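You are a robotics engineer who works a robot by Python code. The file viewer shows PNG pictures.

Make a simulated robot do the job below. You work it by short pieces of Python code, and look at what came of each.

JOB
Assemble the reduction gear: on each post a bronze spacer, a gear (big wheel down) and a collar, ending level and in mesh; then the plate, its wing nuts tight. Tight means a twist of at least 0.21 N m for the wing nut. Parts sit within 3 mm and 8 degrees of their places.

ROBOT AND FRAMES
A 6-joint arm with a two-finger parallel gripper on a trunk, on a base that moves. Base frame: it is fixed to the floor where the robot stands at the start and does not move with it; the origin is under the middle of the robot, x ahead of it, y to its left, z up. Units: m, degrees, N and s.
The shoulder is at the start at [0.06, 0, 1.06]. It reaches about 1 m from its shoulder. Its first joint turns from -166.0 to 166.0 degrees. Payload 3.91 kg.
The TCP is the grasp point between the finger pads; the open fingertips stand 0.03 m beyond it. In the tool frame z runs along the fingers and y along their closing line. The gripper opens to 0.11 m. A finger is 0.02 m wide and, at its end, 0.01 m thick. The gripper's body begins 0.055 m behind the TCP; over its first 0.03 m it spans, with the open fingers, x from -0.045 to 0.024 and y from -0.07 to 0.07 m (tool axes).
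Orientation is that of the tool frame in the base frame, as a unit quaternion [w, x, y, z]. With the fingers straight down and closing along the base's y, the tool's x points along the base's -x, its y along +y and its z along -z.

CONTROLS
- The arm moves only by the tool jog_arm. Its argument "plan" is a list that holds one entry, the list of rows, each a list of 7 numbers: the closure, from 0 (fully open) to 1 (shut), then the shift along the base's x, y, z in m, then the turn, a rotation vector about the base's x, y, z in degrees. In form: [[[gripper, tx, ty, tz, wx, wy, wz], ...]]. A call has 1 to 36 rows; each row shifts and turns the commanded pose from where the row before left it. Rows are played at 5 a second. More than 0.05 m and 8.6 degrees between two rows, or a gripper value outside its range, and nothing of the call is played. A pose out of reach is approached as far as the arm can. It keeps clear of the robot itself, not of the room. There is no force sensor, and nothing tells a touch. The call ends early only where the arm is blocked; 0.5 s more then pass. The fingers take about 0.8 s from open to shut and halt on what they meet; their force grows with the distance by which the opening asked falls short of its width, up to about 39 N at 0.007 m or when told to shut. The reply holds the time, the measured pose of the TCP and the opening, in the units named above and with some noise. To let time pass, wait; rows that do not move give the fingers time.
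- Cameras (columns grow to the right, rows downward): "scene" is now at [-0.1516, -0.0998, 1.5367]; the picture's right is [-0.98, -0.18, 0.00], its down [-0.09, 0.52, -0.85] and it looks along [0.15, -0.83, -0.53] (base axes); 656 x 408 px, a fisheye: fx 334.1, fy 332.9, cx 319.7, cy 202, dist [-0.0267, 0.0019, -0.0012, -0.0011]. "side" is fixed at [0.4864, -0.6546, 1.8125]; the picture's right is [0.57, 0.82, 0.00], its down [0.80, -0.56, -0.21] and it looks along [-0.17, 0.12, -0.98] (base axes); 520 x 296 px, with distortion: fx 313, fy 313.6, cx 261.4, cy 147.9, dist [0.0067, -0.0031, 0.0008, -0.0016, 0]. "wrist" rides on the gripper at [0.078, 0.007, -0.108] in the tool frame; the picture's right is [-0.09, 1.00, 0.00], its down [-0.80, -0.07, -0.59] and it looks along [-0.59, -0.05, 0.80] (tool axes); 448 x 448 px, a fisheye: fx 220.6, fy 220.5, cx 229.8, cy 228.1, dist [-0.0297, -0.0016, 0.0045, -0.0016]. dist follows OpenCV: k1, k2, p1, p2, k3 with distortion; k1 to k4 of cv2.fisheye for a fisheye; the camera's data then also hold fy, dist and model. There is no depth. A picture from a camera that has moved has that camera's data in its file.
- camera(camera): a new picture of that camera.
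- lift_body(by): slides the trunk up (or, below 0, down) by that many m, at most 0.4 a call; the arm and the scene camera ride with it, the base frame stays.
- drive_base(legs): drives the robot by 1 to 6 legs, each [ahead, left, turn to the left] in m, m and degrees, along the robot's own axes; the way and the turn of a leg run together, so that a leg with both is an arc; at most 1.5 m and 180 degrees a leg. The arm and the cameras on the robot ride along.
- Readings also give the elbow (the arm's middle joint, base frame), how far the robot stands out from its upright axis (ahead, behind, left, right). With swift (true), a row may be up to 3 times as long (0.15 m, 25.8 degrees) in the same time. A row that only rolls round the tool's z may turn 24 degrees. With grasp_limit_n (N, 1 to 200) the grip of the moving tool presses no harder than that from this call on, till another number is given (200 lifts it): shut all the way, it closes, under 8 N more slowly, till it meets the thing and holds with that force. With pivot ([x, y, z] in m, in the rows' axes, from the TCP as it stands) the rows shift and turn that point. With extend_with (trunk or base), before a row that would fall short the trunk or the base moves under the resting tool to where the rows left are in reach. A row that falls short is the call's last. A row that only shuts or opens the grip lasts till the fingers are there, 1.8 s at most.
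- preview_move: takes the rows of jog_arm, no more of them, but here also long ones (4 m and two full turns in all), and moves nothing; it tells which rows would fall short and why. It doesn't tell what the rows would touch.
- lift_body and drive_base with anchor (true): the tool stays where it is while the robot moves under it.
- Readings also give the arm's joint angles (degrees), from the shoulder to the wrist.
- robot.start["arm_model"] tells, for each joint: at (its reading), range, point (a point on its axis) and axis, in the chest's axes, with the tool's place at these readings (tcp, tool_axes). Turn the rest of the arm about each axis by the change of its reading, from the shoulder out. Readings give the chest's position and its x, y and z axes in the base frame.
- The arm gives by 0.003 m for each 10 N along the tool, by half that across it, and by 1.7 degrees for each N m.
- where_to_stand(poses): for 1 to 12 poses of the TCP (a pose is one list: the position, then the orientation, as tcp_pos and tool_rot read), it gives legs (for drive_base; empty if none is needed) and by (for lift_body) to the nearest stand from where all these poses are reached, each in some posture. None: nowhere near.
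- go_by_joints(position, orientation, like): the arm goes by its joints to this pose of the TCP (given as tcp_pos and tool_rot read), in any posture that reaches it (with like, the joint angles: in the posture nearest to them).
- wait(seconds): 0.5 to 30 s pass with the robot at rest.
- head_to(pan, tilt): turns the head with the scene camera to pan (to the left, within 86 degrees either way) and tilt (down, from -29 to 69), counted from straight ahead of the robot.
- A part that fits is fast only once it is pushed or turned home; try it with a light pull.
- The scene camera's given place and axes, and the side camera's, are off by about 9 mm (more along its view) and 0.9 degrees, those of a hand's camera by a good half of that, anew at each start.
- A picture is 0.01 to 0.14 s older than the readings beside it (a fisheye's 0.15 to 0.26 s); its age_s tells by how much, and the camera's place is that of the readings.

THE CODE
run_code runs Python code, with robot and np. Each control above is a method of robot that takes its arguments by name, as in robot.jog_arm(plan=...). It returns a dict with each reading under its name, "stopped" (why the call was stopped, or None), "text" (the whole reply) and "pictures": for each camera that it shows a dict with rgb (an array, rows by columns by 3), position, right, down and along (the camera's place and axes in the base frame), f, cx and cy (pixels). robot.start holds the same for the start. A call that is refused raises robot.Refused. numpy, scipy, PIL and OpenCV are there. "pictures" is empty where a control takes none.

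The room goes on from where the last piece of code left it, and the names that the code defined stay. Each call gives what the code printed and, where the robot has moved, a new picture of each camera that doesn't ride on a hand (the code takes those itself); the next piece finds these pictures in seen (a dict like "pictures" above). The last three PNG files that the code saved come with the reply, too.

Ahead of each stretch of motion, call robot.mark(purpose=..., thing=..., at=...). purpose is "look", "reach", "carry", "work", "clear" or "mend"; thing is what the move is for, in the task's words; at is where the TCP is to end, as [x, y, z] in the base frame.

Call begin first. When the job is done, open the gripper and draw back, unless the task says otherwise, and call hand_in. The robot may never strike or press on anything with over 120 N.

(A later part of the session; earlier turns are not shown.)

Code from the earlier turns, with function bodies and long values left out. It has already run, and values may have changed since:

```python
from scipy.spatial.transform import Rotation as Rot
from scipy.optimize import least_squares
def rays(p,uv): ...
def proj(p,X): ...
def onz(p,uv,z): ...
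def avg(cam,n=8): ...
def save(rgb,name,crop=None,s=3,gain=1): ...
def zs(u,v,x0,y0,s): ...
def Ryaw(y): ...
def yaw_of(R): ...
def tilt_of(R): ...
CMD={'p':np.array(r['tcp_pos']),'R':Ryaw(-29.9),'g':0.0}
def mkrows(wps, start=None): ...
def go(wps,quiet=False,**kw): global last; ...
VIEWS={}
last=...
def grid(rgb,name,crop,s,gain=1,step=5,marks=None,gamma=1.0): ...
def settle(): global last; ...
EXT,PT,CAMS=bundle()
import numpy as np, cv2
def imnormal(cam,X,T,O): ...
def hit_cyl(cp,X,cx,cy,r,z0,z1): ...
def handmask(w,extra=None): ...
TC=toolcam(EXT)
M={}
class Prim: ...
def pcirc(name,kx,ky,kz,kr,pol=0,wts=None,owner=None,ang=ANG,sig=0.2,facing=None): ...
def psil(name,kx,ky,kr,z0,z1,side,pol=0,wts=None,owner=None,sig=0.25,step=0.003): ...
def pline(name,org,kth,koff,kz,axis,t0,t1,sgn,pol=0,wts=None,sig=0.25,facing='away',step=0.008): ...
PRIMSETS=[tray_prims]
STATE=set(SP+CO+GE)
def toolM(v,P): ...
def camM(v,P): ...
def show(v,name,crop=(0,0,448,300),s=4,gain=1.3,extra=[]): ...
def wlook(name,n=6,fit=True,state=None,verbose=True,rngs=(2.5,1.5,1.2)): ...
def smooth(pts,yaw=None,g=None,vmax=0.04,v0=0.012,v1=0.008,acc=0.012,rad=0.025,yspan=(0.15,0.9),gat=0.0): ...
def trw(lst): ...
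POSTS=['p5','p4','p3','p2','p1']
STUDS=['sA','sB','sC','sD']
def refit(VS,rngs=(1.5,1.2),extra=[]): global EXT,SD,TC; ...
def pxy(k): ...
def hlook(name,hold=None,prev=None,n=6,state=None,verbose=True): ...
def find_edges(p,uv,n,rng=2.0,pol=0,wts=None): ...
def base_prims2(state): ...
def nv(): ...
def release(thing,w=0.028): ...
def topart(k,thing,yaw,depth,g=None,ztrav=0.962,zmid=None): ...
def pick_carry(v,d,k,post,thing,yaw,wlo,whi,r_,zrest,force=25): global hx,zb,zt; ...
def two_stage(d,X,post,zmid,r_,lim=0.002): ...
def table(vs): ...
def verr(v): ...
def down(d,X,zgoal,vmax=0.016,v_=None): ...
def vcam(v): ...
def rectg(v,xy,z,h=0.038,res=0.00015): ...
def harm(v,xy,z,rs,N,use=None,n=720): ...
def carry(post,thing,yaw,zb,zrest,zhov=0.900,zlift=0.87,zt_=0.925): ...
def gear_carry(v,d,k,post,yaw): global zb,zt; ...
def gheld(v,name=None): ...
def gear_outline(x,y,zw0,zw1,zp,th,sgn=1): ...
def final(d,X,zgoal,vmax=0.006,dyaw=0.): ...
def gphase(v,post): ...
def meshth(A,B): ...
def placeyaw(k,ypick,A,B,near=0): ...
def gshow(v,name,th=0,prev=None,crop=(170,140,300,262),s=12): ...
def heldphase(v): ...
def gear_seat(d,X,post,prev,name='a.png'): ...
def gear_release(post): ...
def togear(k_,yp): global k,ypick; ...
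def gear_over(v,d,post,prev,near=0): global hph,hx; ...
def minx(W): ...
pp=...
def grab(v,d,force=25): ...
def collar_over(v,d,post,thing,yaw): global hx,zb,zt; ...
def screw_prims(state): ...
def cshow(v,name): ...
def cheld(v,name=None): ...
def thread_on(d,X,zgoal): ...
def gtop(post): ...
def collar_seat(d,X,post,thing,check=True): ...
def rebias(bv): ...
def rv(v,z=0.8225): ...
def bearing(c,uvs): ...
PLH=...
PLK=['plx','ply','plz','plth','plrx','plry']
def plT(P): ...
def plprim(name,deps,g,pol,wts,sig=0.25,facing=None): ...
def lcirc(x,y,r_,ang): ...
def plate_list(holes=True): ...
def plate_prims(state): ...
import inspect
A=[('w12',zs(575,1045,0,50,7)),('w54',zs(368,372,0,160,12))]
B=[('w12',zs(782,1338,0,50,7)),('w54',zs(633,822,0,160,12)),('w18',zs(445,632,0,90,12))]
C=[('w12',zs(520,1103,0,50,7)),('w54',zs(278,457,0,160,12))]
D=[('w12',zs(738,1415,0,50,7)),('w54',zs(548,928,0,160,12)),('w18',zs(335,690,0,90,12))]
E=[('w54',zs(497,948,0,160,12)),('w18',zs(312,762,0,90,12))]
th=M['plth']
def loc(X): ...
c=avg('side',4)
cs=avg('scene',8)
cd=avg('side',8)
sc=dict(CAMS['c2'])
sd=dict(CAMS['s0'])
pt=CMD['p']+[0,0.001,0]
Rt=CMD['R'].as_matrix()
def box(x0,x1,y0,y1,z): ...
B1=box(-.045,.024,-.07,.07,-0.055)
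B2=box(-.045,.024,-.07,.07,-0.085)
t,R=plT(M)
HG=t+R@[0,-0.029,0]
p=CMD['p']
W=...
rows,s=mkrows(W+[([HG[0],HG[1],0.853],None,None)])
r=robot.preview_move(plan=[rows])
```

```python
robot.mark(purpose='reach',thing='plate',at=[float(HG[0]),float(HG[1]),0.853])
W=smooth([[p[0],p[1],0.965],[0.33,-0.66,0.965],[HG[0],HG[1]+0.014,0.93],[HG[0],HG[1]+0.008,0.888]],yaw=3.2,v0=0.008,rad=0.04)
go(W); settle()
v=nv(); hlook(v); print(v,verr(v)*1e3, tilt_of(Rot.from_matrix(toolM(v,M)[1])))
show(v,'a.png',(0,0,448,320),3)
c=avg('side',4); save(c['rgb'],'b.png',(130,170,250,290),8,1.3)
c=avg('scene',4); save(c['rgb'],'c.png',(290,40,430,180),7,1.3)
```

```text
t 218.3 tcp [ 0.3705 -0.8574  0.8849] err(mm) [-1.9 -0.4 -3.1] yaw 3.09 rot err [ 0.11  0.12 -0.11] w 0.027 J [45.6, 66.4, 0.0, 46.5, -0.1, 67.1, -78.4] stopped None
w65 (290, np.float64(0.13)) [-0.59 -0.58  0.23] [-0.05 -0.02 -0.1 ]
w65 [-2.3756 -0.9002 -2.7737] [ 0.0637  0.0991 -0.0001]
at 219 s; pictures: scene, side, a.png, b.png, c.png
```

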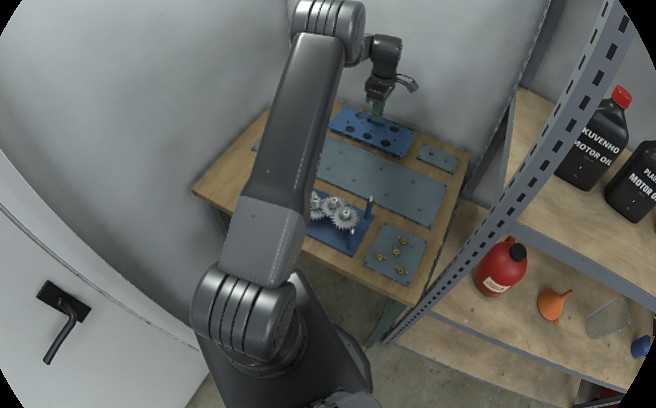

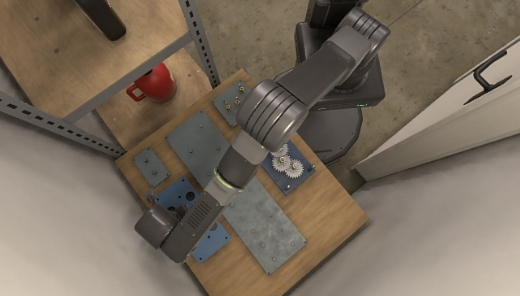

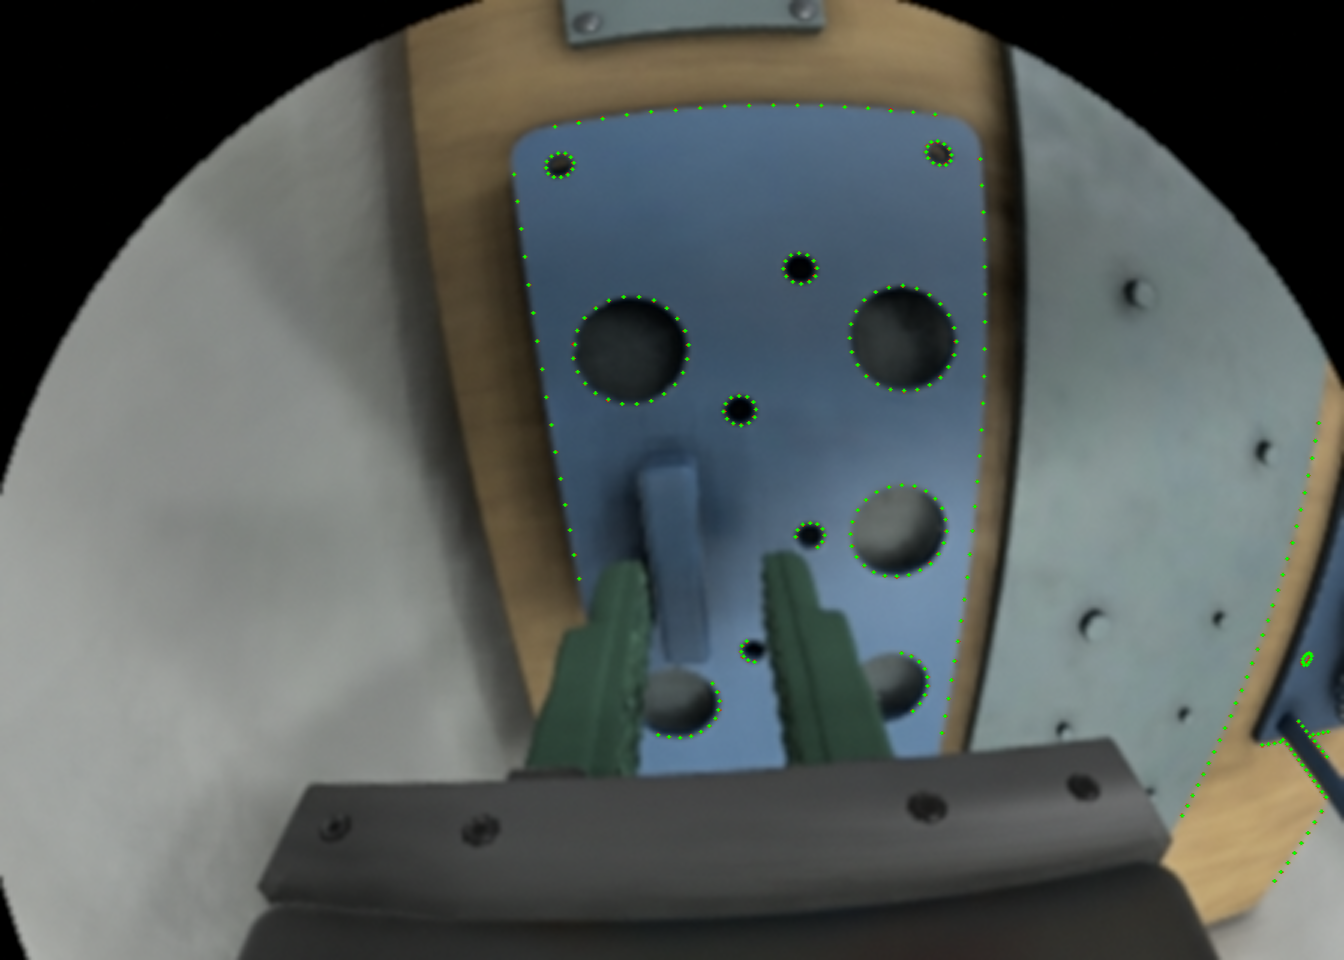

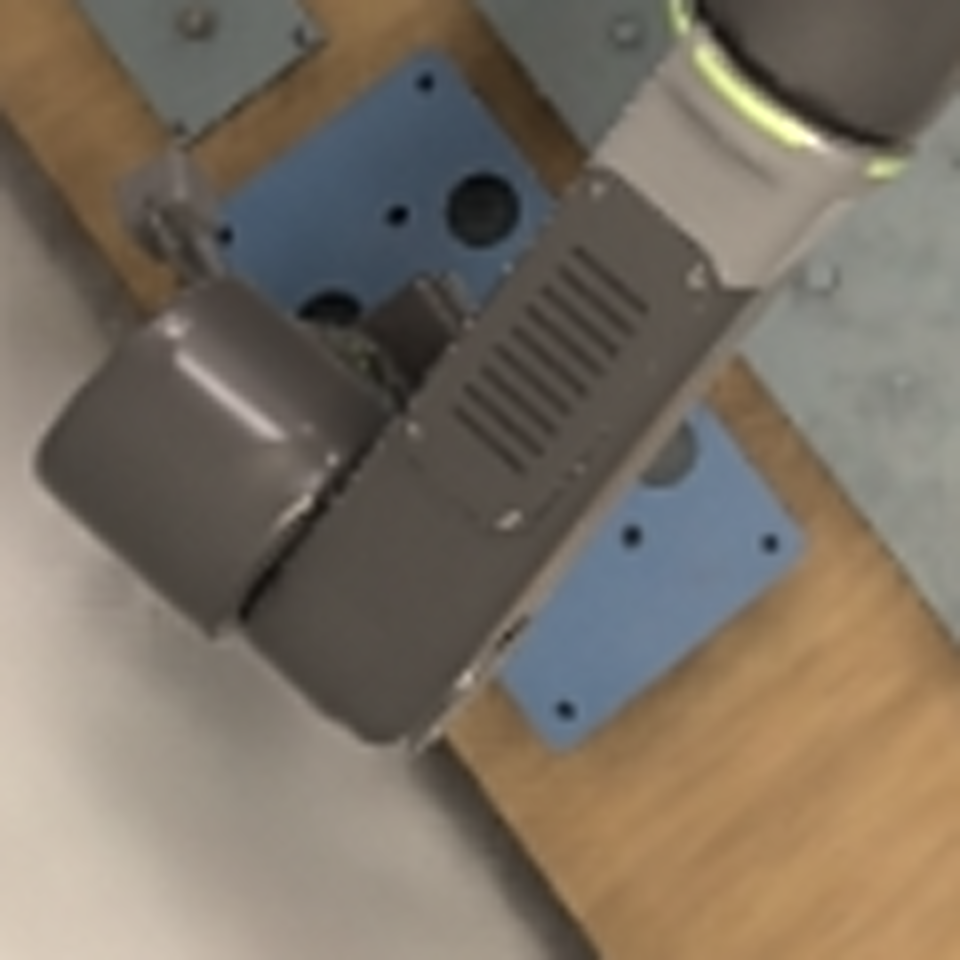

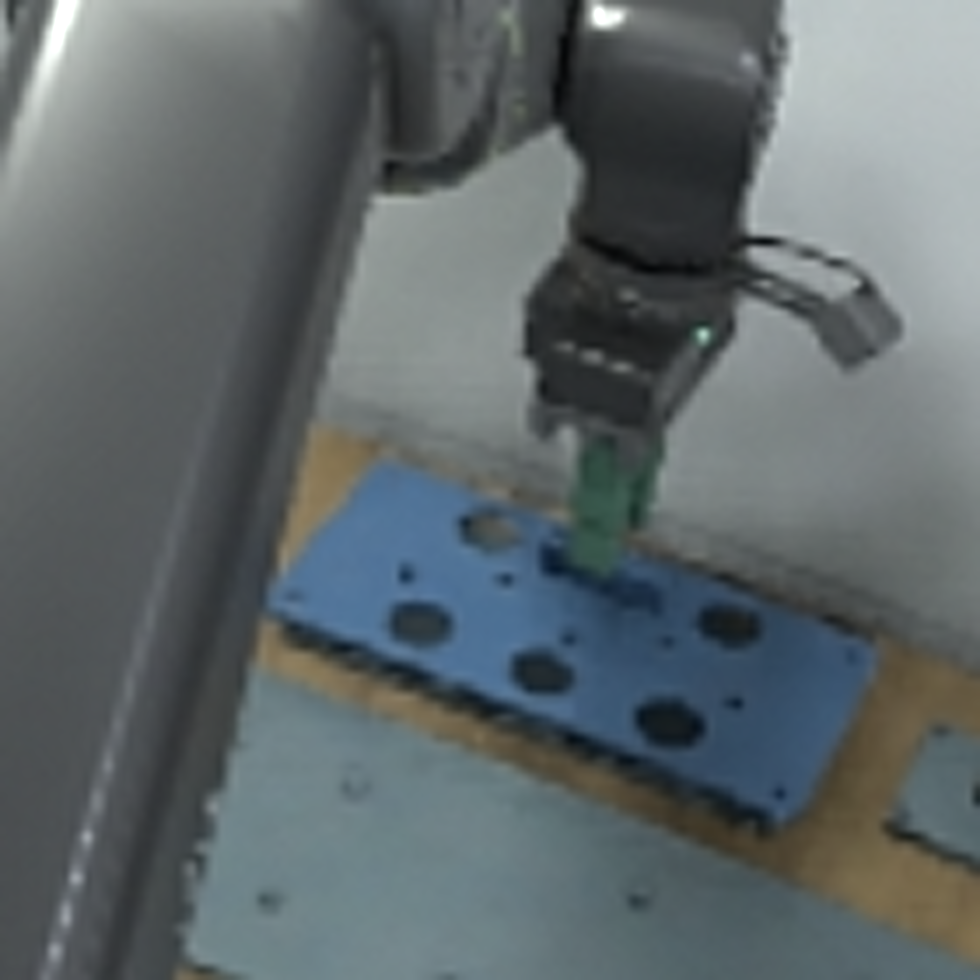

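```python
cam=camM('w65',M); t,R=plT(M)
def hbox(x0,x1,y0,y1,z):
    tt=np.linspace(0,1,10)[:,None]; c=np.array([[x0,y0,z],[x1,y0,z],[x1,y1,z],[x0,y1,z],[x0,y0,z]])
    return np.vstack([c[i]*(1-tt)+c[i+1]*tt for i in range(4)])@R.T+t
grid(VIEWS['w65']['rgb'],'a.png',(195,140,265,230),12,1.8,marks=[(proj(cam,hbox(-.0285,.0285,-.034,-.024,0.018)),(255,0,0)),(proj(cam,hbox(-.0285,.0285,-.034,-.024,0.0)),(0,255,0))])
# wrist housing's far edge from the side camera
sd=CAMS['s0']; pt=toolM('w65',M)[0]; print(pt)
for uv in [(37,462),(215,635),(385,745)]:
    q=zs(*uv,130,170,8); print([np.round(onz(sd,q,z)[0],3) for z in (pt[2]+0.205,pt[2]+0.22)])
# gripper body corner from wrist camera
for uv in [(258,888),(310,785),(1110,738),(1170,840)]:
    q=zs(*uv,0,0,3); d=rays(TC,q)[0]; 
    print([np.round(TC['position']+d*((z-TC['position'][2])/d[2]),4) for z in(-0.055,-0.065)])
```

```text
[ 0.37   -0.8579  0.8852]
[array([ 0.345, -0.899,  1.09 ]), array([ 0.348, -0.894,  1.105])]
[array([ 0.413, -0.883,  1.09 ]), array([ 0.415, -0.878,  1.105])]
[array([ 0.465, -0.86 ,  1.09 ]), array([ 0.465, -0.855,  1.105])]
[array([-0.0046, -0.0831, -0.055 ]), array([ 0.01  , -0.0674, -0.065 ])]
[array([ 0.0223, -0.0541, -0.055 ]), array([ 0.032 , -0.0436, -0.065 ])]
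[array([ 0.0221,  0.0547, -0.055 ]), array([ 0.0318,  0.0456, -0.065 ])]
[array([-0.0044,  0.0793, -0.055 ]), array([ 0.0101,  0.0657, -0.065 ])]
at 219 s; pictures: a.png
```

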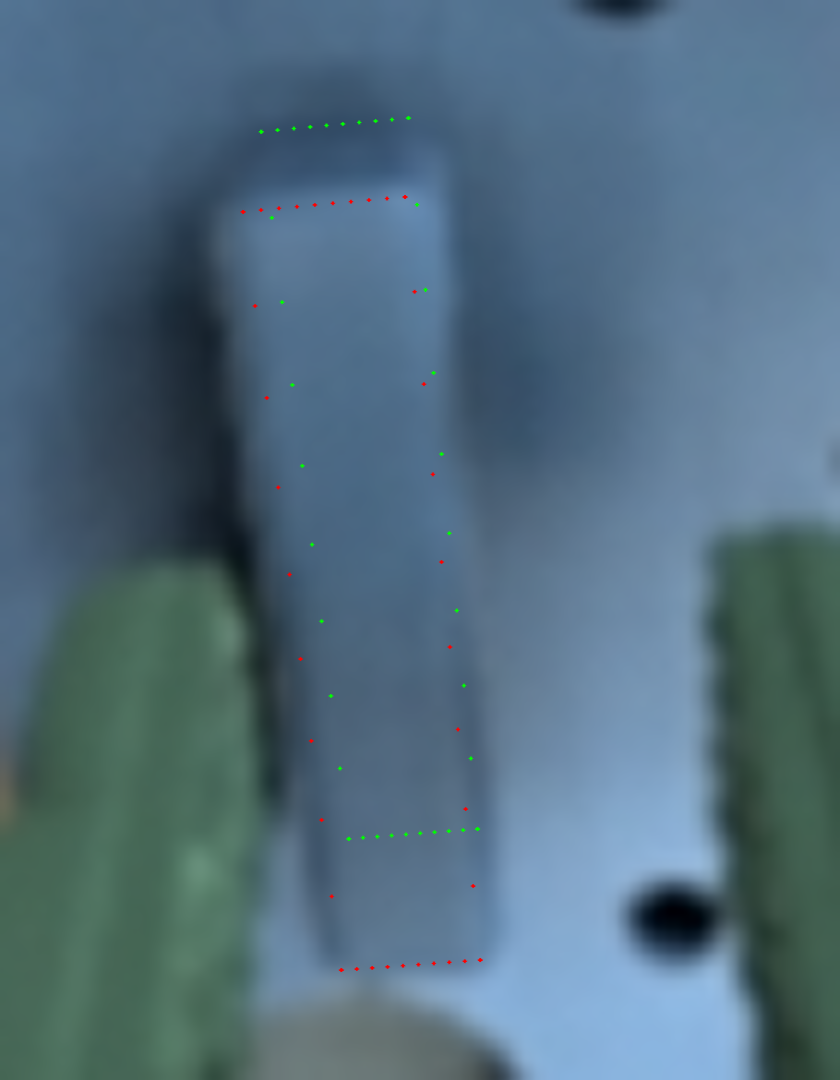

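```python
pt,Rt=toolM('w65',M); HG=t+R@[0,-0.0292,0]
d=np.r_[HG[:2],M['plz']+0.0325]-pt; e=verr('w65')*0.2; ytrue=yaw_of(Rot.from_matrix(Rt)); print(d,ytrue)
p=CMD['p']
W=smooth([p+[d[0],d[1],d[2]*0.3],p+d+e],yaw=yaw_of(CMD['R'])+(3.22-ytrue)*0.7,vmax=0.012,v0=0.006,v1=0.004,acc=0.005)
go(W+[(None,None,None),(None,None,1.0)],grasp_limit_n=200); settle()
v=nv(); hlook(v); pt,Rt=toolM(v,M); print(v,verr(v)*1e3, tilt_of(Rot.from_matrix(Rt)),yaw_of(Rot.from_matrix(Rt)),(pt-HG)*1e3)
show(v,'a.png',(0,0,448,320),3)
```

```text
[ 0.0024 -0.0073 -0.0315] 2.99074521084565
t 220.8 tcp [ 0.3742 -0.8646  0.8573] err(mm) [-0.1 -0.1  1.3] yaw 3.09 rot err [ 0.23  0.12 -0.27] w 0.0134 J [45.4, 69.5, 0.0, 44.9, -0.1, 65.7, -78.3] stopped None
w66 (233, np.float64(0.17)) [-1.04 -0.52 -0.44] [ 0.08 -0.04  0.05]
w66 [-1.1415 -0.5608  0.8819] [ 0.1937  0.0755 -0.0001] 3.143775719005158 [ 0.7589  0.1594 35.6009]
at 221 s; pictures: scene, side, a.png
```

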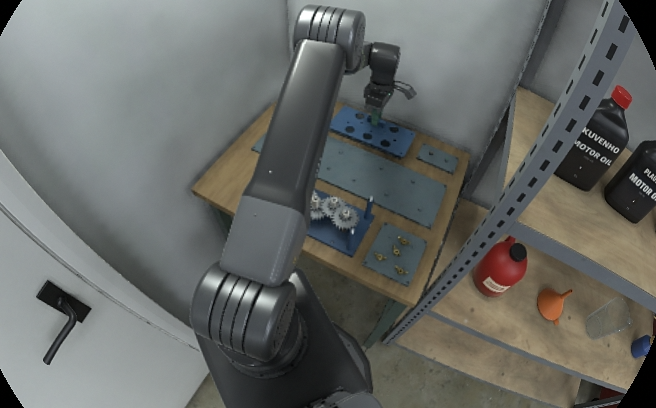

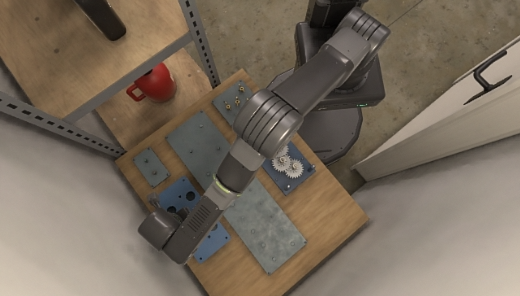

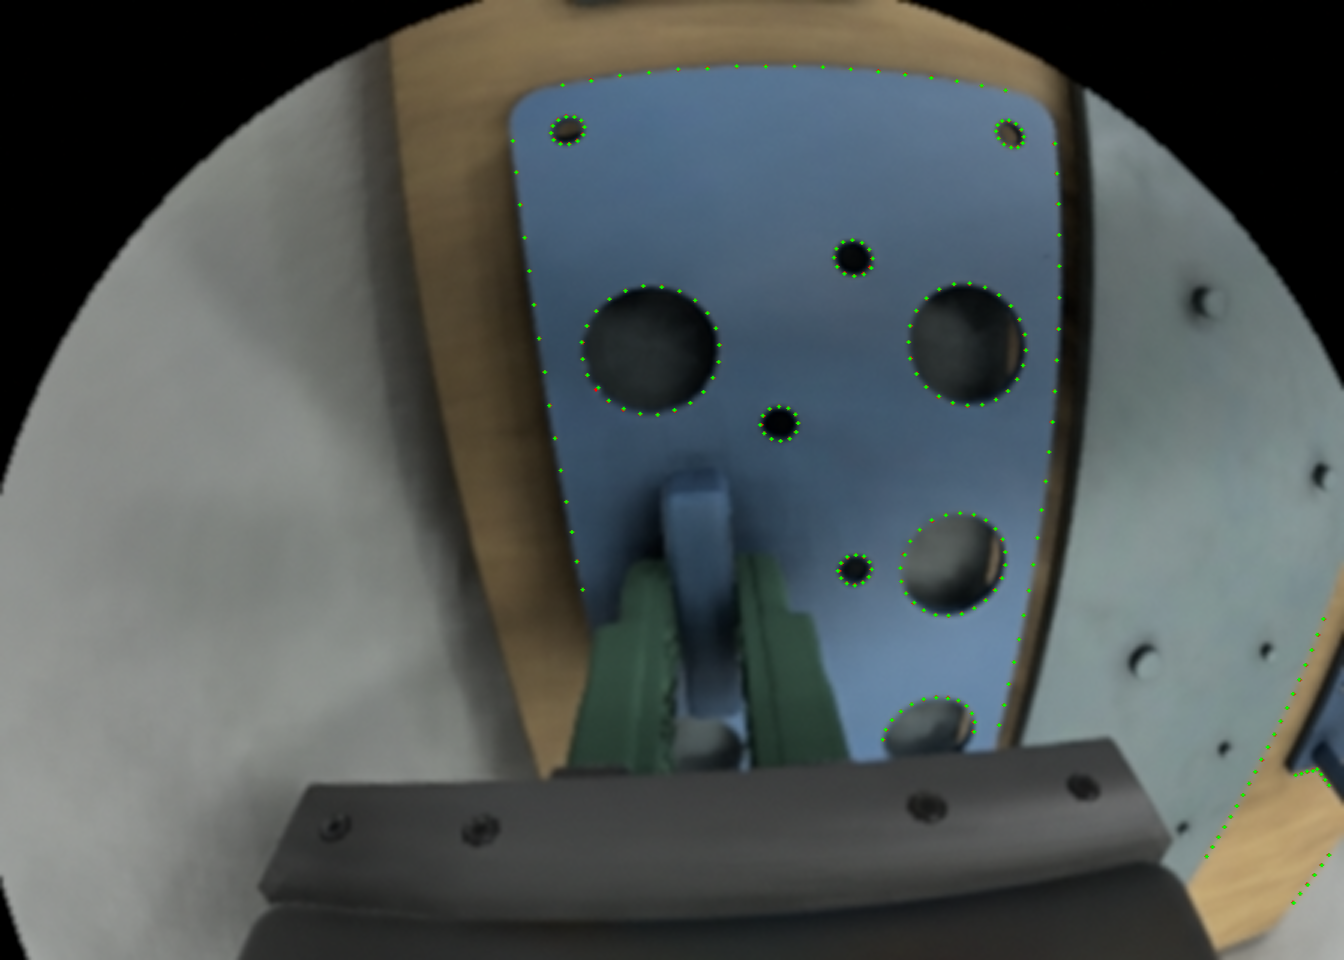

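```python
PLREST={k:M[k] for k in PLK}
def plfit(p,t0,R0,rngs=(4,2.5,1.5,1.2),name=None,verbose=True):
    """plate pose (t,R) in the tool frame from a wrist picture"""
    P=dict(M); P.update(plx=0,ply=0,plz=0,plth=0,plrx=0,plry=0)
    L=[(pr,*pr.f(P,np.zeros(3))) for pr in plate_list()]; m=handmask(p['width']); t_,R_=t0.copy(),R0.copy()
    for rng in rngs:
        Q=[]; cp=R_.T@(TC['position']-t_)
        for pr,X,T,O in L:
            uv,n=imnormal(TC,X@R_.T+t_,T@R_.T,O@R_.T); ok=(uv>3).all(1)&(uv<444).all(1); iu=np.clip(np.round(uv).astype(int),0,447); ok&=m[iu[:,1],iu[:,0]]==0
            if pr.facing=='away': ok&=((X-cp)*O).sum(1)>0
            for x in np.arange(-0.027,0.028,0.009): ok&=~hit_cyl(cp,X,x,-0.029,0.009,0,0.02)
            if not ok.any(): continue
            off,st,good=find_edges(p,uv[ok],n[ok],rng,0 if pr.name!='ple' else 0,pr.wts) if False else find_edges(p,uv[ok],n[ok],rng,pr.pol,pr.wts)
            good&=st>0.06; i=np.where(ok)[0][good]
            if len(i): Q.append((X[i],uv[i]+off[good][:,None]*n[i],n[i],np.clip(st[good]/0.25,0.3,1)**.5/pr.sig))
        X,q,n,w=[np.concatenate([a[j] for a in Q]) for j in range(4)]
        def f(y): return ((proj(TC,X@(R_@cv2.Rodrigues(y[3:])[0]).T+t_+y[:3])-q)*n).sum(1)*w
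        s=least_squares(f,np.zeros(6),x_scale=1e-3,loss='cauchy',f_scale=1.5 if rng<3 else 5); t_=t_+s.x[:3]; R_=R_@cv2.Rodrigues(s.x[3:])[0]
    if name: grid(p['rgb'],name,(0,0,448,320),3,1.4,marks=[(proj(TC,X@R_.T+t_),(255,0,0)),(q,(0,255,0))])
    F=np.diag([-1,1,-1.])
    if verbose: print('plate in hand mm',np.round(t_*1e3,2),'rot',np.round(Rot.from_matrix(F.T@R_).as_rotvec(degrees=True),2),'n',len(X),'rms',np.round(1.48*np.median(np.abs(s.fun/w)),2))
    return t_,R_
pt,Rt=toolM('w66',M); t,R=plT(M)
PH0=plfit(VIEWS['w66'],Rt.T@(t-pt),Rt.T@R)
HA=np.r_[np.array([0.3520,-0.5016])+R[:2,:2]@[0,-0.0292],0.925]
robot.mark(purpose='carry',thing='plate',at=[float(x) for x in HA])
p=CMD['p']
go(smooth([p+[0,0,0.022],p+[-0.001,0.018,0.04]],vmax=0.012,v0=0.004,v1=0.008,acc=0.004,rad=0.012)); settle()
STATE.discard('PLREST')
v=nv(); pp=wlook(v,fit=False); PH=plfit(pp,*PH0,name='a.png')
```

```text
Traceback (most recent call last):
  File "code80", line 24, in <module>
    PH0=plfit(VIEWS['w66'],Rt.T@(t-pt),Rt.T@R)
  File "code80", line 5, in plfit
    L=[(pr,*pr.f(P,np.zeros(3))) for pr in plate_list()]; m=handmask(p['width']); t_,R_=t0.copy(),R0.copy()
            ~~~~^^^^^^^^^^^^^^^
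  File "code72", line 17, in f
    t,R=plT(P); X,T_,O=g(P); return X@R.T+t,T_@R.T,O@R.T
        ~~~^^^
  File "code72", line 14, in plT
    def plT(P): return np.array([P['plx'],P['ply'],P['plz']]),cv2.Rodrigues(np.array([P['plrx'],P['plry'],0.]))[0]@cv2.Rodrigues(np.array([0,0,P['plth']]))[0]
                                                                                                                   ~~~~~~~~~~~~~^^^^^^^^^^^^^^^^^^^^^^^^^^^
cv2.error: OpenCV(4.12.0) /io/opencv/modules/calib3d/src/calibration_base.cpp:151: error: (-210:Unsupported format or combination of formats) The matrices must have 32f or 64f data type in function 'Rodrigues'
at 221 s; pictures: none, as the robot has not moved
```

```python
def plfit(p,t0,R0,rngs=(4,2.5,1.5,1.2),name=None,verbose=True):
    """plate pose (t,R) in the tool frame from a wrist picture"""
    P=dict(M); P.update(plx=0.,ply=0.,plz=0.,plth=0.,plrx=0.,plry=0.)
    L=[(pr,*pr.f(P,np.zeros(3))) for pr in plate_list()]; m=handmask(p['width']); t_,R_=t0.copy(),R0.copy()
    for rng in rngs:
        Q=[]; cp=R_.T@(TC['position']-t_)
        for pr,X,T,O in L:
            uv,n=imnormal(TC,X@R_.T+t_,T@R_.T,O@R_.T); ok=(uv>3).all(1)&(uv<444).all(1); iu=np.clip(np.round(uv).astype(int),0,447); ok&=m[iu[:,1],iu[:,0]]==0
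            if pr.facing=='away': ok&=((X-cp)*O).sum(1)>0
            for x in np.arange(-0.027,0.028,0.009): ok&=~hit_cyl(cp,X,x,-0.029,0.009,0,0.02)
            if not ok.any(): continue
            off,st,good=find_edges(p,uv[ok],n[ok],rng,pr.pol,pr.wts)
            good&=st>0.06; i=np.where(ok)[0][good]
            if len(i): Q.append((X[i],uv[i]+off[good][:,None]*n[i],n[i],np.clip(st[good]/0.25,0.3,1)**.5/pr.sig))
        X,q,n,w=[np.concatenate([a[j] for a in Q]) for j in range(4)]
        def f(y): return ((proj(TC,X@(R_@cv2.Rodrigues(y[3:])[0]).T+t_+y[:3])-q)*n).sum(1)*w
        s=least_squares(f,np.zeros(6),x_scale=1e-3,loss='cauchy',f_scale=1.5 if rng<3 else 5); t_=t_+s.x[:3]; R_=R_@cv2.Rodrigues(s.x[3:])[0]
    if name: grid(p['rgb'],name,(0,0,448,320),3,1.4,marks=[(proj(TC,X@R_.T+t_),(255,0,0)),(q,(0,255,0))])
    F=np.diag([-1,1,-1.])
    if verbose: print('plate in hand mm',np.round(t_*1e3,2),'rot',np.round(Rot.from_matrix(F.T@R_).as_rotvec(degrees=True),2),'n',len(X),'rms',np.round(1.48*np.median(np.abs(s.fun/w)),2))
    return t_,R_
pt,Rt=toolM('w66',M); t,R=plT(M)
PH0=plfit(VIEWS['w66'],Rt.T@(t-pt),Rt.T@R)
HA=np.r_[np.array([0.3520,-0.5016])+R[:2,:2]@[0,-0.0292],0.925]
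robot.mark(purpose='carry',thing='plate',at=[float(x) for x in HA])
p=CMD['p']
go(smooth([p+[0,0,0.022],p+[-0.001,0.018,0.04]],vmax=0.012,v0=0.004,v1=0.008,acc=0.004,rad=0.012)); settle()
STATE.discard('PLREST')
v=nv(); pp=wlook(v,fit=False); PH=plfit(pp,*PH0,name='a.png')
```

```text
plate in hand mm [ 0.77 28.92 35.77] rot [ 0.05 -0.05  0.08] n 199 rms 0.16
t 223.0 tcp [ 0.3725 -0.8453  0.895 ] err(mm) [-0.8  1.2 -1. ] yaw 2.98 rot err [-0.    0.11 -0.38] w 0.0134 J [45.1, 64.1, 0.0, 49.7, -0.1, 66.2, -78.0] stopped None
plate in hand mm [ 0.78 28.96 35.67] rot [ 0.3  -0.06  0.08] n 197 rms 0.23
at 223 s; pictures: scene, side, a.png
```

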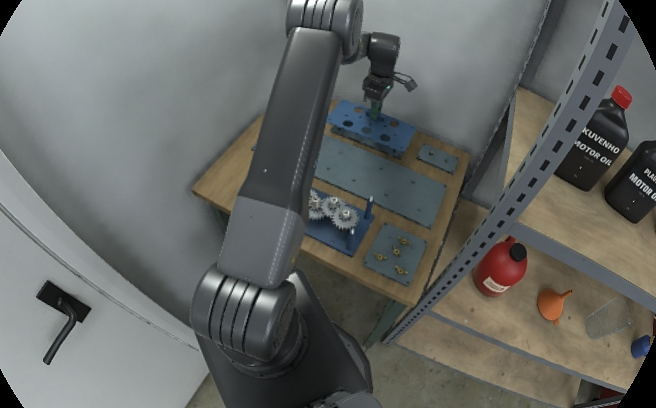

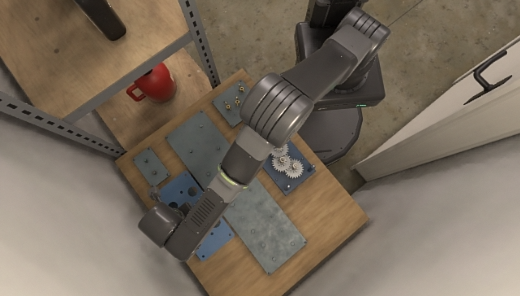

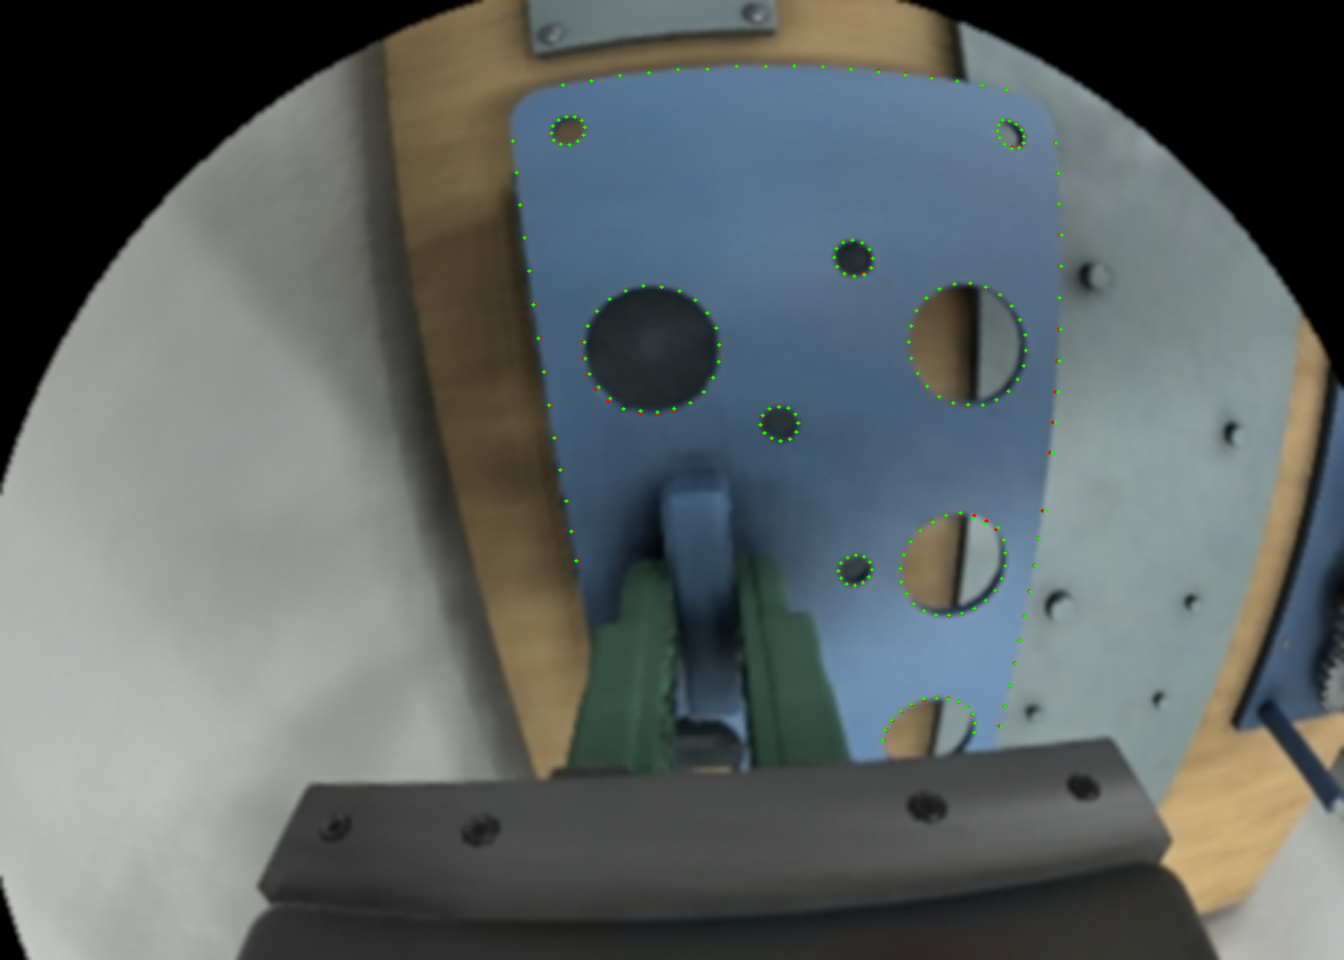

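```python
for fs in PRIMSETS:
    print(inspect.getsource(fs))
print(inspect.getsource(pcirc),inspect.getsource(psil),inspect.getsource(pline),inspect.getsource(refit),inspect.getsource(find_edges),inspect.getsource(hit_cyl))
print({k:round(float(x),5) for k,x in M.items() if not k.startswith('w') or not k[1].isdigit()})
grid(VIEWS[v]['rgb'],'a.png',(290,85,360,215),10,1.4)
```

```text
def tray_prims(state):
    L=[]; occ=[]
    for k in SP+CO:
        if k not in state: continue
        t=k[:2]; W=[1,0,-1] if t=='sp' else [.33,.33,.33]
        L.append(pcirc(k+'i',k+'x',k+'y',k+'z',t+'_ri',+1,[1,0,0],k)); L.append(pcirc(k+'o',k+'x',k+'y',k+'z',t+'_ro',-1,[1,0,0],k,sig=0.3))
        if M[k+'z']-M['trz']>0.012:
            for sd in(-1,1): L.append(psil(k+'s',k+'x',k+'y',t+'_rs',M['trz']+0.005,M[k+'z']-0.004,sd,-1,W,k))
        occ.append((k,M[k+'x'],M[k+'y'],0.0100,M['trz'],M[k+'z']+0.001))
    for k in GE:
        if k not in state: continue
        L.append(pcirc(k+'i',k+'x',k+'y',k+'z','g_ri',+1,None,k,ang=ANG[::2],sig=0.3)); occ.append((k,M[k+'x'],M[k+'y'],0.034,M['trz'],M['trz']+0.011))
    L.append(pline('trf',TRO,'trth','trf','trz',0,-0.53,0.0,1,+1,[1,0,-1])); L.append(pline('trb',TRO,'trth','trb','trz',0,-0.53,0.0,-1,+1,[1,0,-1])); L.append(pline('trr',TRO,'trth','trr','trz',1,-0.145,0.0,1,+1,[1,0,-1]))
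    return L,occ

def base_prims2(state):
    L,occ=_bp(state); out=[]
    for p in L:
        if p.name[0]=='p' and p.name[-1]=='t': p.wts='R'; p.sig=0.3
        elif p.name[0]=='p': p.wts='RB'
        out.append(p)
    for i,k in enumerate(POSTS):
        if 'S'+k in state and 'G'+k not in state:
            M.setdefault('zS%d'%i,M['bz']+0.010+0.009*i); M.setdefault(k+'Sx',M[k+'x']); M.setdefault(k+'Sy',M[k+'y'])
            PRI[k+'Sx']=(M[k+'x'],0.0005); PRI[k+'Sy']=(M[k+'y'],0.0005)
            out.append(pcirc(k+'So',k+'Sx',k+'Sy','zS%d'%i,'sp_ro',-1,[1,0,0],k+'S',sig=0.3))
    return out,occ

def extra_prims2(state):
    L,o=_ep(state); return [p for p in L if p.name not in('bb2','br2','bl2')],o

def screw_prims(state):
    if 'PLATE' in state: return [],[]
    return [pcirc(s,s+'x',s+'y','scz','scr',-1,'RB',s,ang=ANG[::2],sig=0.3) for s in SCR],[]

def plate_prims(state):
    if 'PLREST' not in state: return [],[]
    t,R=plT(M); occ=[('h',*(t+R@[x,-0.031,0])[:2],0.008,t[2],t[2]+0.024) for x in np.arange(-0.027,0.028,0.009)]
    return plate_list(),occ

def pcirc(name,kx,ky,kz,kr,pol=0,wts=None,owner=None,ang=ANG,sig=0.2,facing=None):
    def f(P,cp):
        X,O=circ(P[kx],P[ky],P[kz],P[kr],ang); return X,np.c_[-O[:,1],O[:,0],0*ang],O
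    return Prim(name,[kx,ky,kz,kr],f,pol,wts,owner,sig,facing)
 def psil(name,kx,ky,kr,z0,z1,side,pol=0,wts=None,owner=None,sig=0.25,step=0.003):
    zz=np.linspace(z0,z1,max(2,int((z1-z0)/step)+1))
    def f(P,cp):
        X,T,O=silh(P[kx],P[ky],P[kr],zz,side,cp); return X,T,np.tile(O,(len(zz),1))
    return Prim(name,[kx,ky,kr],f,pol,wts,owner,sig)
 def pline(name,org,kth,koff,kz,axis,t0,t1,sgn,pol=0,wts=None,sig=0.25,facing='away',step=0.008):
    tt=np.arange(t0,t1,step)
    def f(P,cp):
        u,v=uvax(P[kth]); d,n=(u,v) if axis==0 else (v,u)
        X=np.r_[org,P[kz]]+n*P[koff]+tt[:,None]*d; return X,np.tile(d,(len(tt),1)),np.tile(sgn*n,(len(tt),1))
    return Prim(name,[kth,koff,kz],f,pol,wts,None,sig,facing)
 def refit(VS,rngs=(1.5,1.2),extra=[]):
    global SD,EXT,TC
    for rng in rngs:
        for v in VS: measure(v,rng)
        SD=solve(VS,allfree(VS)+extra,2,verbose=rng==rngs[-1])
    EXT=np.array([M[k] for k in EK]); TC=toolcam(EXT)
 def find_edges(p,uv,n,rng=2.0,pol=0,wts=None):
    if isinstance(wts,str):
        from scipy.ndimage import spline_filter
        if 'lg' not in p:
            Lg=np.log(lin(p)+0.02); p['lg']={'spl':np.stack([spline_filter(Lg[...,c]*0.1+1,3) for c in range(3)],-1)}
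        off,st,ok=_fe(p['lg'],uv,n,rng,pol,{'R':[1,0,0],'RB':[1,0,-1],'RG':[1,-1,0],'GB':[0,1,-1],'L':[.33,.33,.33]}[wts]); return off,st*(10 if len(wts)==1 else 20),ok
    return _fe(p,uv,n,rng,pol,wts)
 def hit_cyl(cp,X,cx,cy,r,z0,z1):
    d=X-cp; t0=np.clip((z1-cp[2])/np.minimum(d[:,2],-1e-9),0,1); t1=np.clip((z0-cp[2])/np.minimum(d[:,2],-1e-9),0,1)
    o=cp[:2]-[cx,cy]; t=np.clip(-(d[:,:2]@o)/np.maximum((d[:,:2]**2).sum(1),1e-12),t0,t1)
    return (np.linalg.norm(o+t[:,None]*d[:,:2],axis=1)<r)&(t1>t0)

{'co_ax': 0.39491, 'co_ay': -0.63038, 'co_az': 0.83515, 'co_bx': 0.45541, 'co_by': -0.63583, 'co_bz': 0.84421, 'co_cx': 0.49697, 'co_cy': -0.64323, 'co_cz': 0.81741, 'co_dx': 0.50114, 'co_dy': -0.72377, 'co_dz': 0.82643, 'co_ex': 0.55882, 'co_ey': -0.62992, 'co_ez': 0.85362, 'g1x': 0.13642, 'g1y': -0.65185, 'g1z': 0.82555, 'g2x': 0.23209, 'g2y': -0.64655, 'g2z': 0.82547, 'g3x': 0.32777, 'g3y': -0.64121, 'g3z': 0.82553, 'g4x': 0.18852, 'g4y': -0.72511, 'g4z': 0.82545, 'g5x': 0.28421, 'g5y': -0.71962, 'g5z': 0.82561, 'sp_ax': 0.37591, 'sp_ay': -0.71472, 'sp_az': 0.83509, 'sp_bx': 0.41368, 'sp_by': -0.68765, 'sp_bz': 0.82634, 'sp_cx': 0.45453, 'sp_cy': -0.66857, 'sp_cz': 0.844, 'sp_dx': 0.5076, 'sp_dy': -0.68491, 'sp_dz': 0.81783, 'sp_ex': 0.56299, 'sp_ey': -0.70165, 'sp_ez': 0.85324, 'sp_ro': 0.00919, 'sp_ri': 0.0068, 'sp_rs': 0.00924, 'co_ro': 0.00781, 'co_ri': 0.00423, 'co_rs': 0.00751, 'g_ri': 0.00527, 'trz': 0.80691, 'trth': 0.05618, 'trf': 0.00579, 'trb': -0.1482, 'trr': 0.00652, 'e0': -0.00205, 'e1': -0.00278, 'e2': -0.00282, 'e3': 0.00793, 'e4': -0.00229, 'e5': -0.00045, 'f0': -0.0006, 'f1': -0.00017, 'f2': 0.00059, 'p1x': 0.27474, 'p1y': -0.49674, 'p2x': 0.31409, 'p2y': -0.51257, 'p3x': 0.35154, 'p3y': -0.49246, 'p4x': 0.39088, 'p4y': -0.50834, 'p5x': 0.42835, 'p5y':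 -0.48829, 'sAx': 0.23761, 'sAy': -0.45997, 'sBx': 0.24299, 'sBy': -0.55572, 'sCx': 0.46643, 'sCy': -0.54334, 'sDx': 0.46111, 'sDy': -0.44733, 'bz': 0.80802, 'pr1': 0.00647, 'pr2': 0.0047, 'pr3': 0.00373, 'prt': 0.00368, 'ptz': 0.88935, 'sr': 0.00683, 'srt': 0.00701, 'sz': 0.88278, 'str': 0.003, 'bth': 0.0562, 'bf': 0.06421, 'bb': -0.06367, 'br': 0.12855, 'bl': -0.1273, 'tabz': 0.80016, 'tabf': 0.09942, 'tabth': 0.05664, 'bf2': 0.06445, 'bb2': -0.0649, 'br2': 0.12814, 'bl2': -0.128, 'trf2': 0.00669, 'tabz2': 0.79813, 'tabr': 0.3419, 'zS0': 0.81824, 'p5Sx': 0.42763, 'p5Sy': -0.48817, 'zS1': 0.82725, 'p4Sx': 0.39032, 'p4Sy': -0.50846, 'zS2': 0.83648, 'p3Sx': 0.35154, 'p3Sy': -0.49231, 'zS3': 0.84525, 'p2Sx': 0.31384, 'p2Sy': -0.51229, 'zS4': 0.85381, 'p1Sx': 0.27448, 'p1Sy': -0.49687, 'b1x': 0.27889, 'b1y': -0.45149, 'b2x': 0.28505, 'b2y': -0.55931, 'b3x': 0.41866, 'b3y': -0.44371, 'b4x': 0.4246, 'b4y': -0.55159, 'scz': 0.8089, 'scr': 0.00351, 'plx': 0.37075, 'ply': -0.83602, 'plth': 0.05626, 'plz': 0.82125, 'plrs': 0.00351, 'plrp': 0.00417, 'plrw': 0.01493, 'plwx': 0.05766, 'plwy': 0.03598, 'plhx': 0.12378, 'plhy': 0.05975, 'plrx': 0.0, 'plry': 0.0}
at 223 s; pictures: a.png
```

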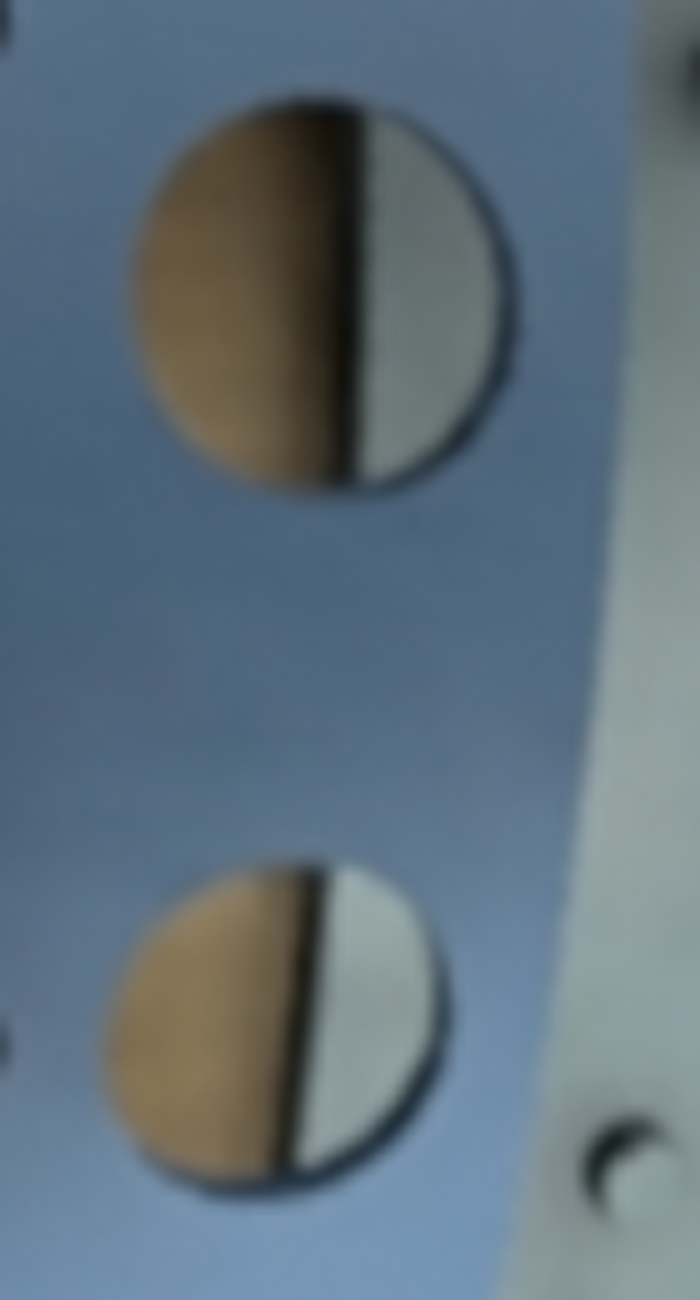

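```python
SC=np.mean([pxy(k) for k in STUDS],0); print(SC, np.mean([pxy(k) for k in POSTS],0))
def kabsch():
    A=np.array([PLH[k] for k in list(STUDS)+list(POSTS)]); B=np.array([pxy(k) for k in list(STUDS)+list(POSTS)])
    a,b=A-A.mean(0),B-B.mean(0); th=np.arctan2((a[:,0]*b[:,1]-a[:,1]*b[:,0]).sum(),(a*b).sum()); R2=np.array([[np.cos(th),-np.sin(th)],[np.sin(th),np.cos(th)]])
    c=B.mean(0)-R2@A.mean(0); print(c,np.degrees(th),np.round((A@R2.T+c-B)*1e3,2)); return c,th
GC,GTH=kabsch()
Rg=Ryaw(3.2).as_matrix(); tcp=np.r_[GC,0.907+0.003]-Rg@PH[0]; print(tcp)
p=CMD['p']
W=smooth([[p[0]-0.002,p[1]+0.05,0.955],[tcp[0]+0.003,tcp[1]-0.07,0.966],[tcp[0],tcp[1]-0.001,0.964],tcp-[0,0.001,0]],yaw=3.2,vmax=0.028,v0=0.008,v1=0.004,acc=0.006,rad=0.04)
print(np.round([w[0] for w in W],3))
go(W); settle()
v=nv(); pp=wlook(v,fit=False); PH=plfit(pp,*PH,rngs=(2,1.2)); save(pp['rgb'],'a.png',(0,0,448,320),3,1.3)
```

```text
[ 0.352  -0.5016] [ 0.3519 -0.4997]
[ 0.352  -0.5015] 3.1898842993107843 [[-0.08  0.14]
 [-0.12  0.03]
 [ 0.09  0.12]
 [ 0.07 -0.04]
 [ 0.05  0.03]
 [ 0.08 -0.03]
 [-0.02 -0.08]
 [ 0.   -0.09]
 [-0.09 -0.09]]
[ 0.3544 -0.5304  0.9457]
[[ 0.373 -0.842  0.902]
 [ 0.373 -0.833  0.912]
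 [ 0.372 -0.821  0.926]
 [ 0.371 -0.803  0.943]
 [ 0.37  -0.779  0.954]
 [ 0.368 -0.753  0.957]
 [ 0.366 -0.726  0.959]
 [ 0.364 -0.7    0.96 ]
 [ 0.363 -0.673  0.962]
 [ 0.361 -0.647  0.963]
 [ 0.359 -0.62   0.965]
 [ 0.357 -0.594  0.965]
 [ 0.356 -0.567  0.965]
 [ 0.355 -0.546  0.964]
 [ 0.354 -0.532  0.959]
 [ 0.354 -0.531  0.949]
 [ 0.354 -0.531  0.946]]
t 227.1 tcp [ 0.3517 -0.5301  0.9448] err(mm) [-2.7  1.3 -0.9] yaw 2.98 rot err [-0.    0.11 -0.22] w 0.0134 J [35.4, 29.5, 0.0, 111.0, -0.1, 39.6, -68.2] stopped None
plate in hand mm [ 0.69 28.88 35.46] rot [ 0.03 -0.03 -0.  ] n 191 rms 0.28
at 228 s; pictures: scene, side, a.png
```

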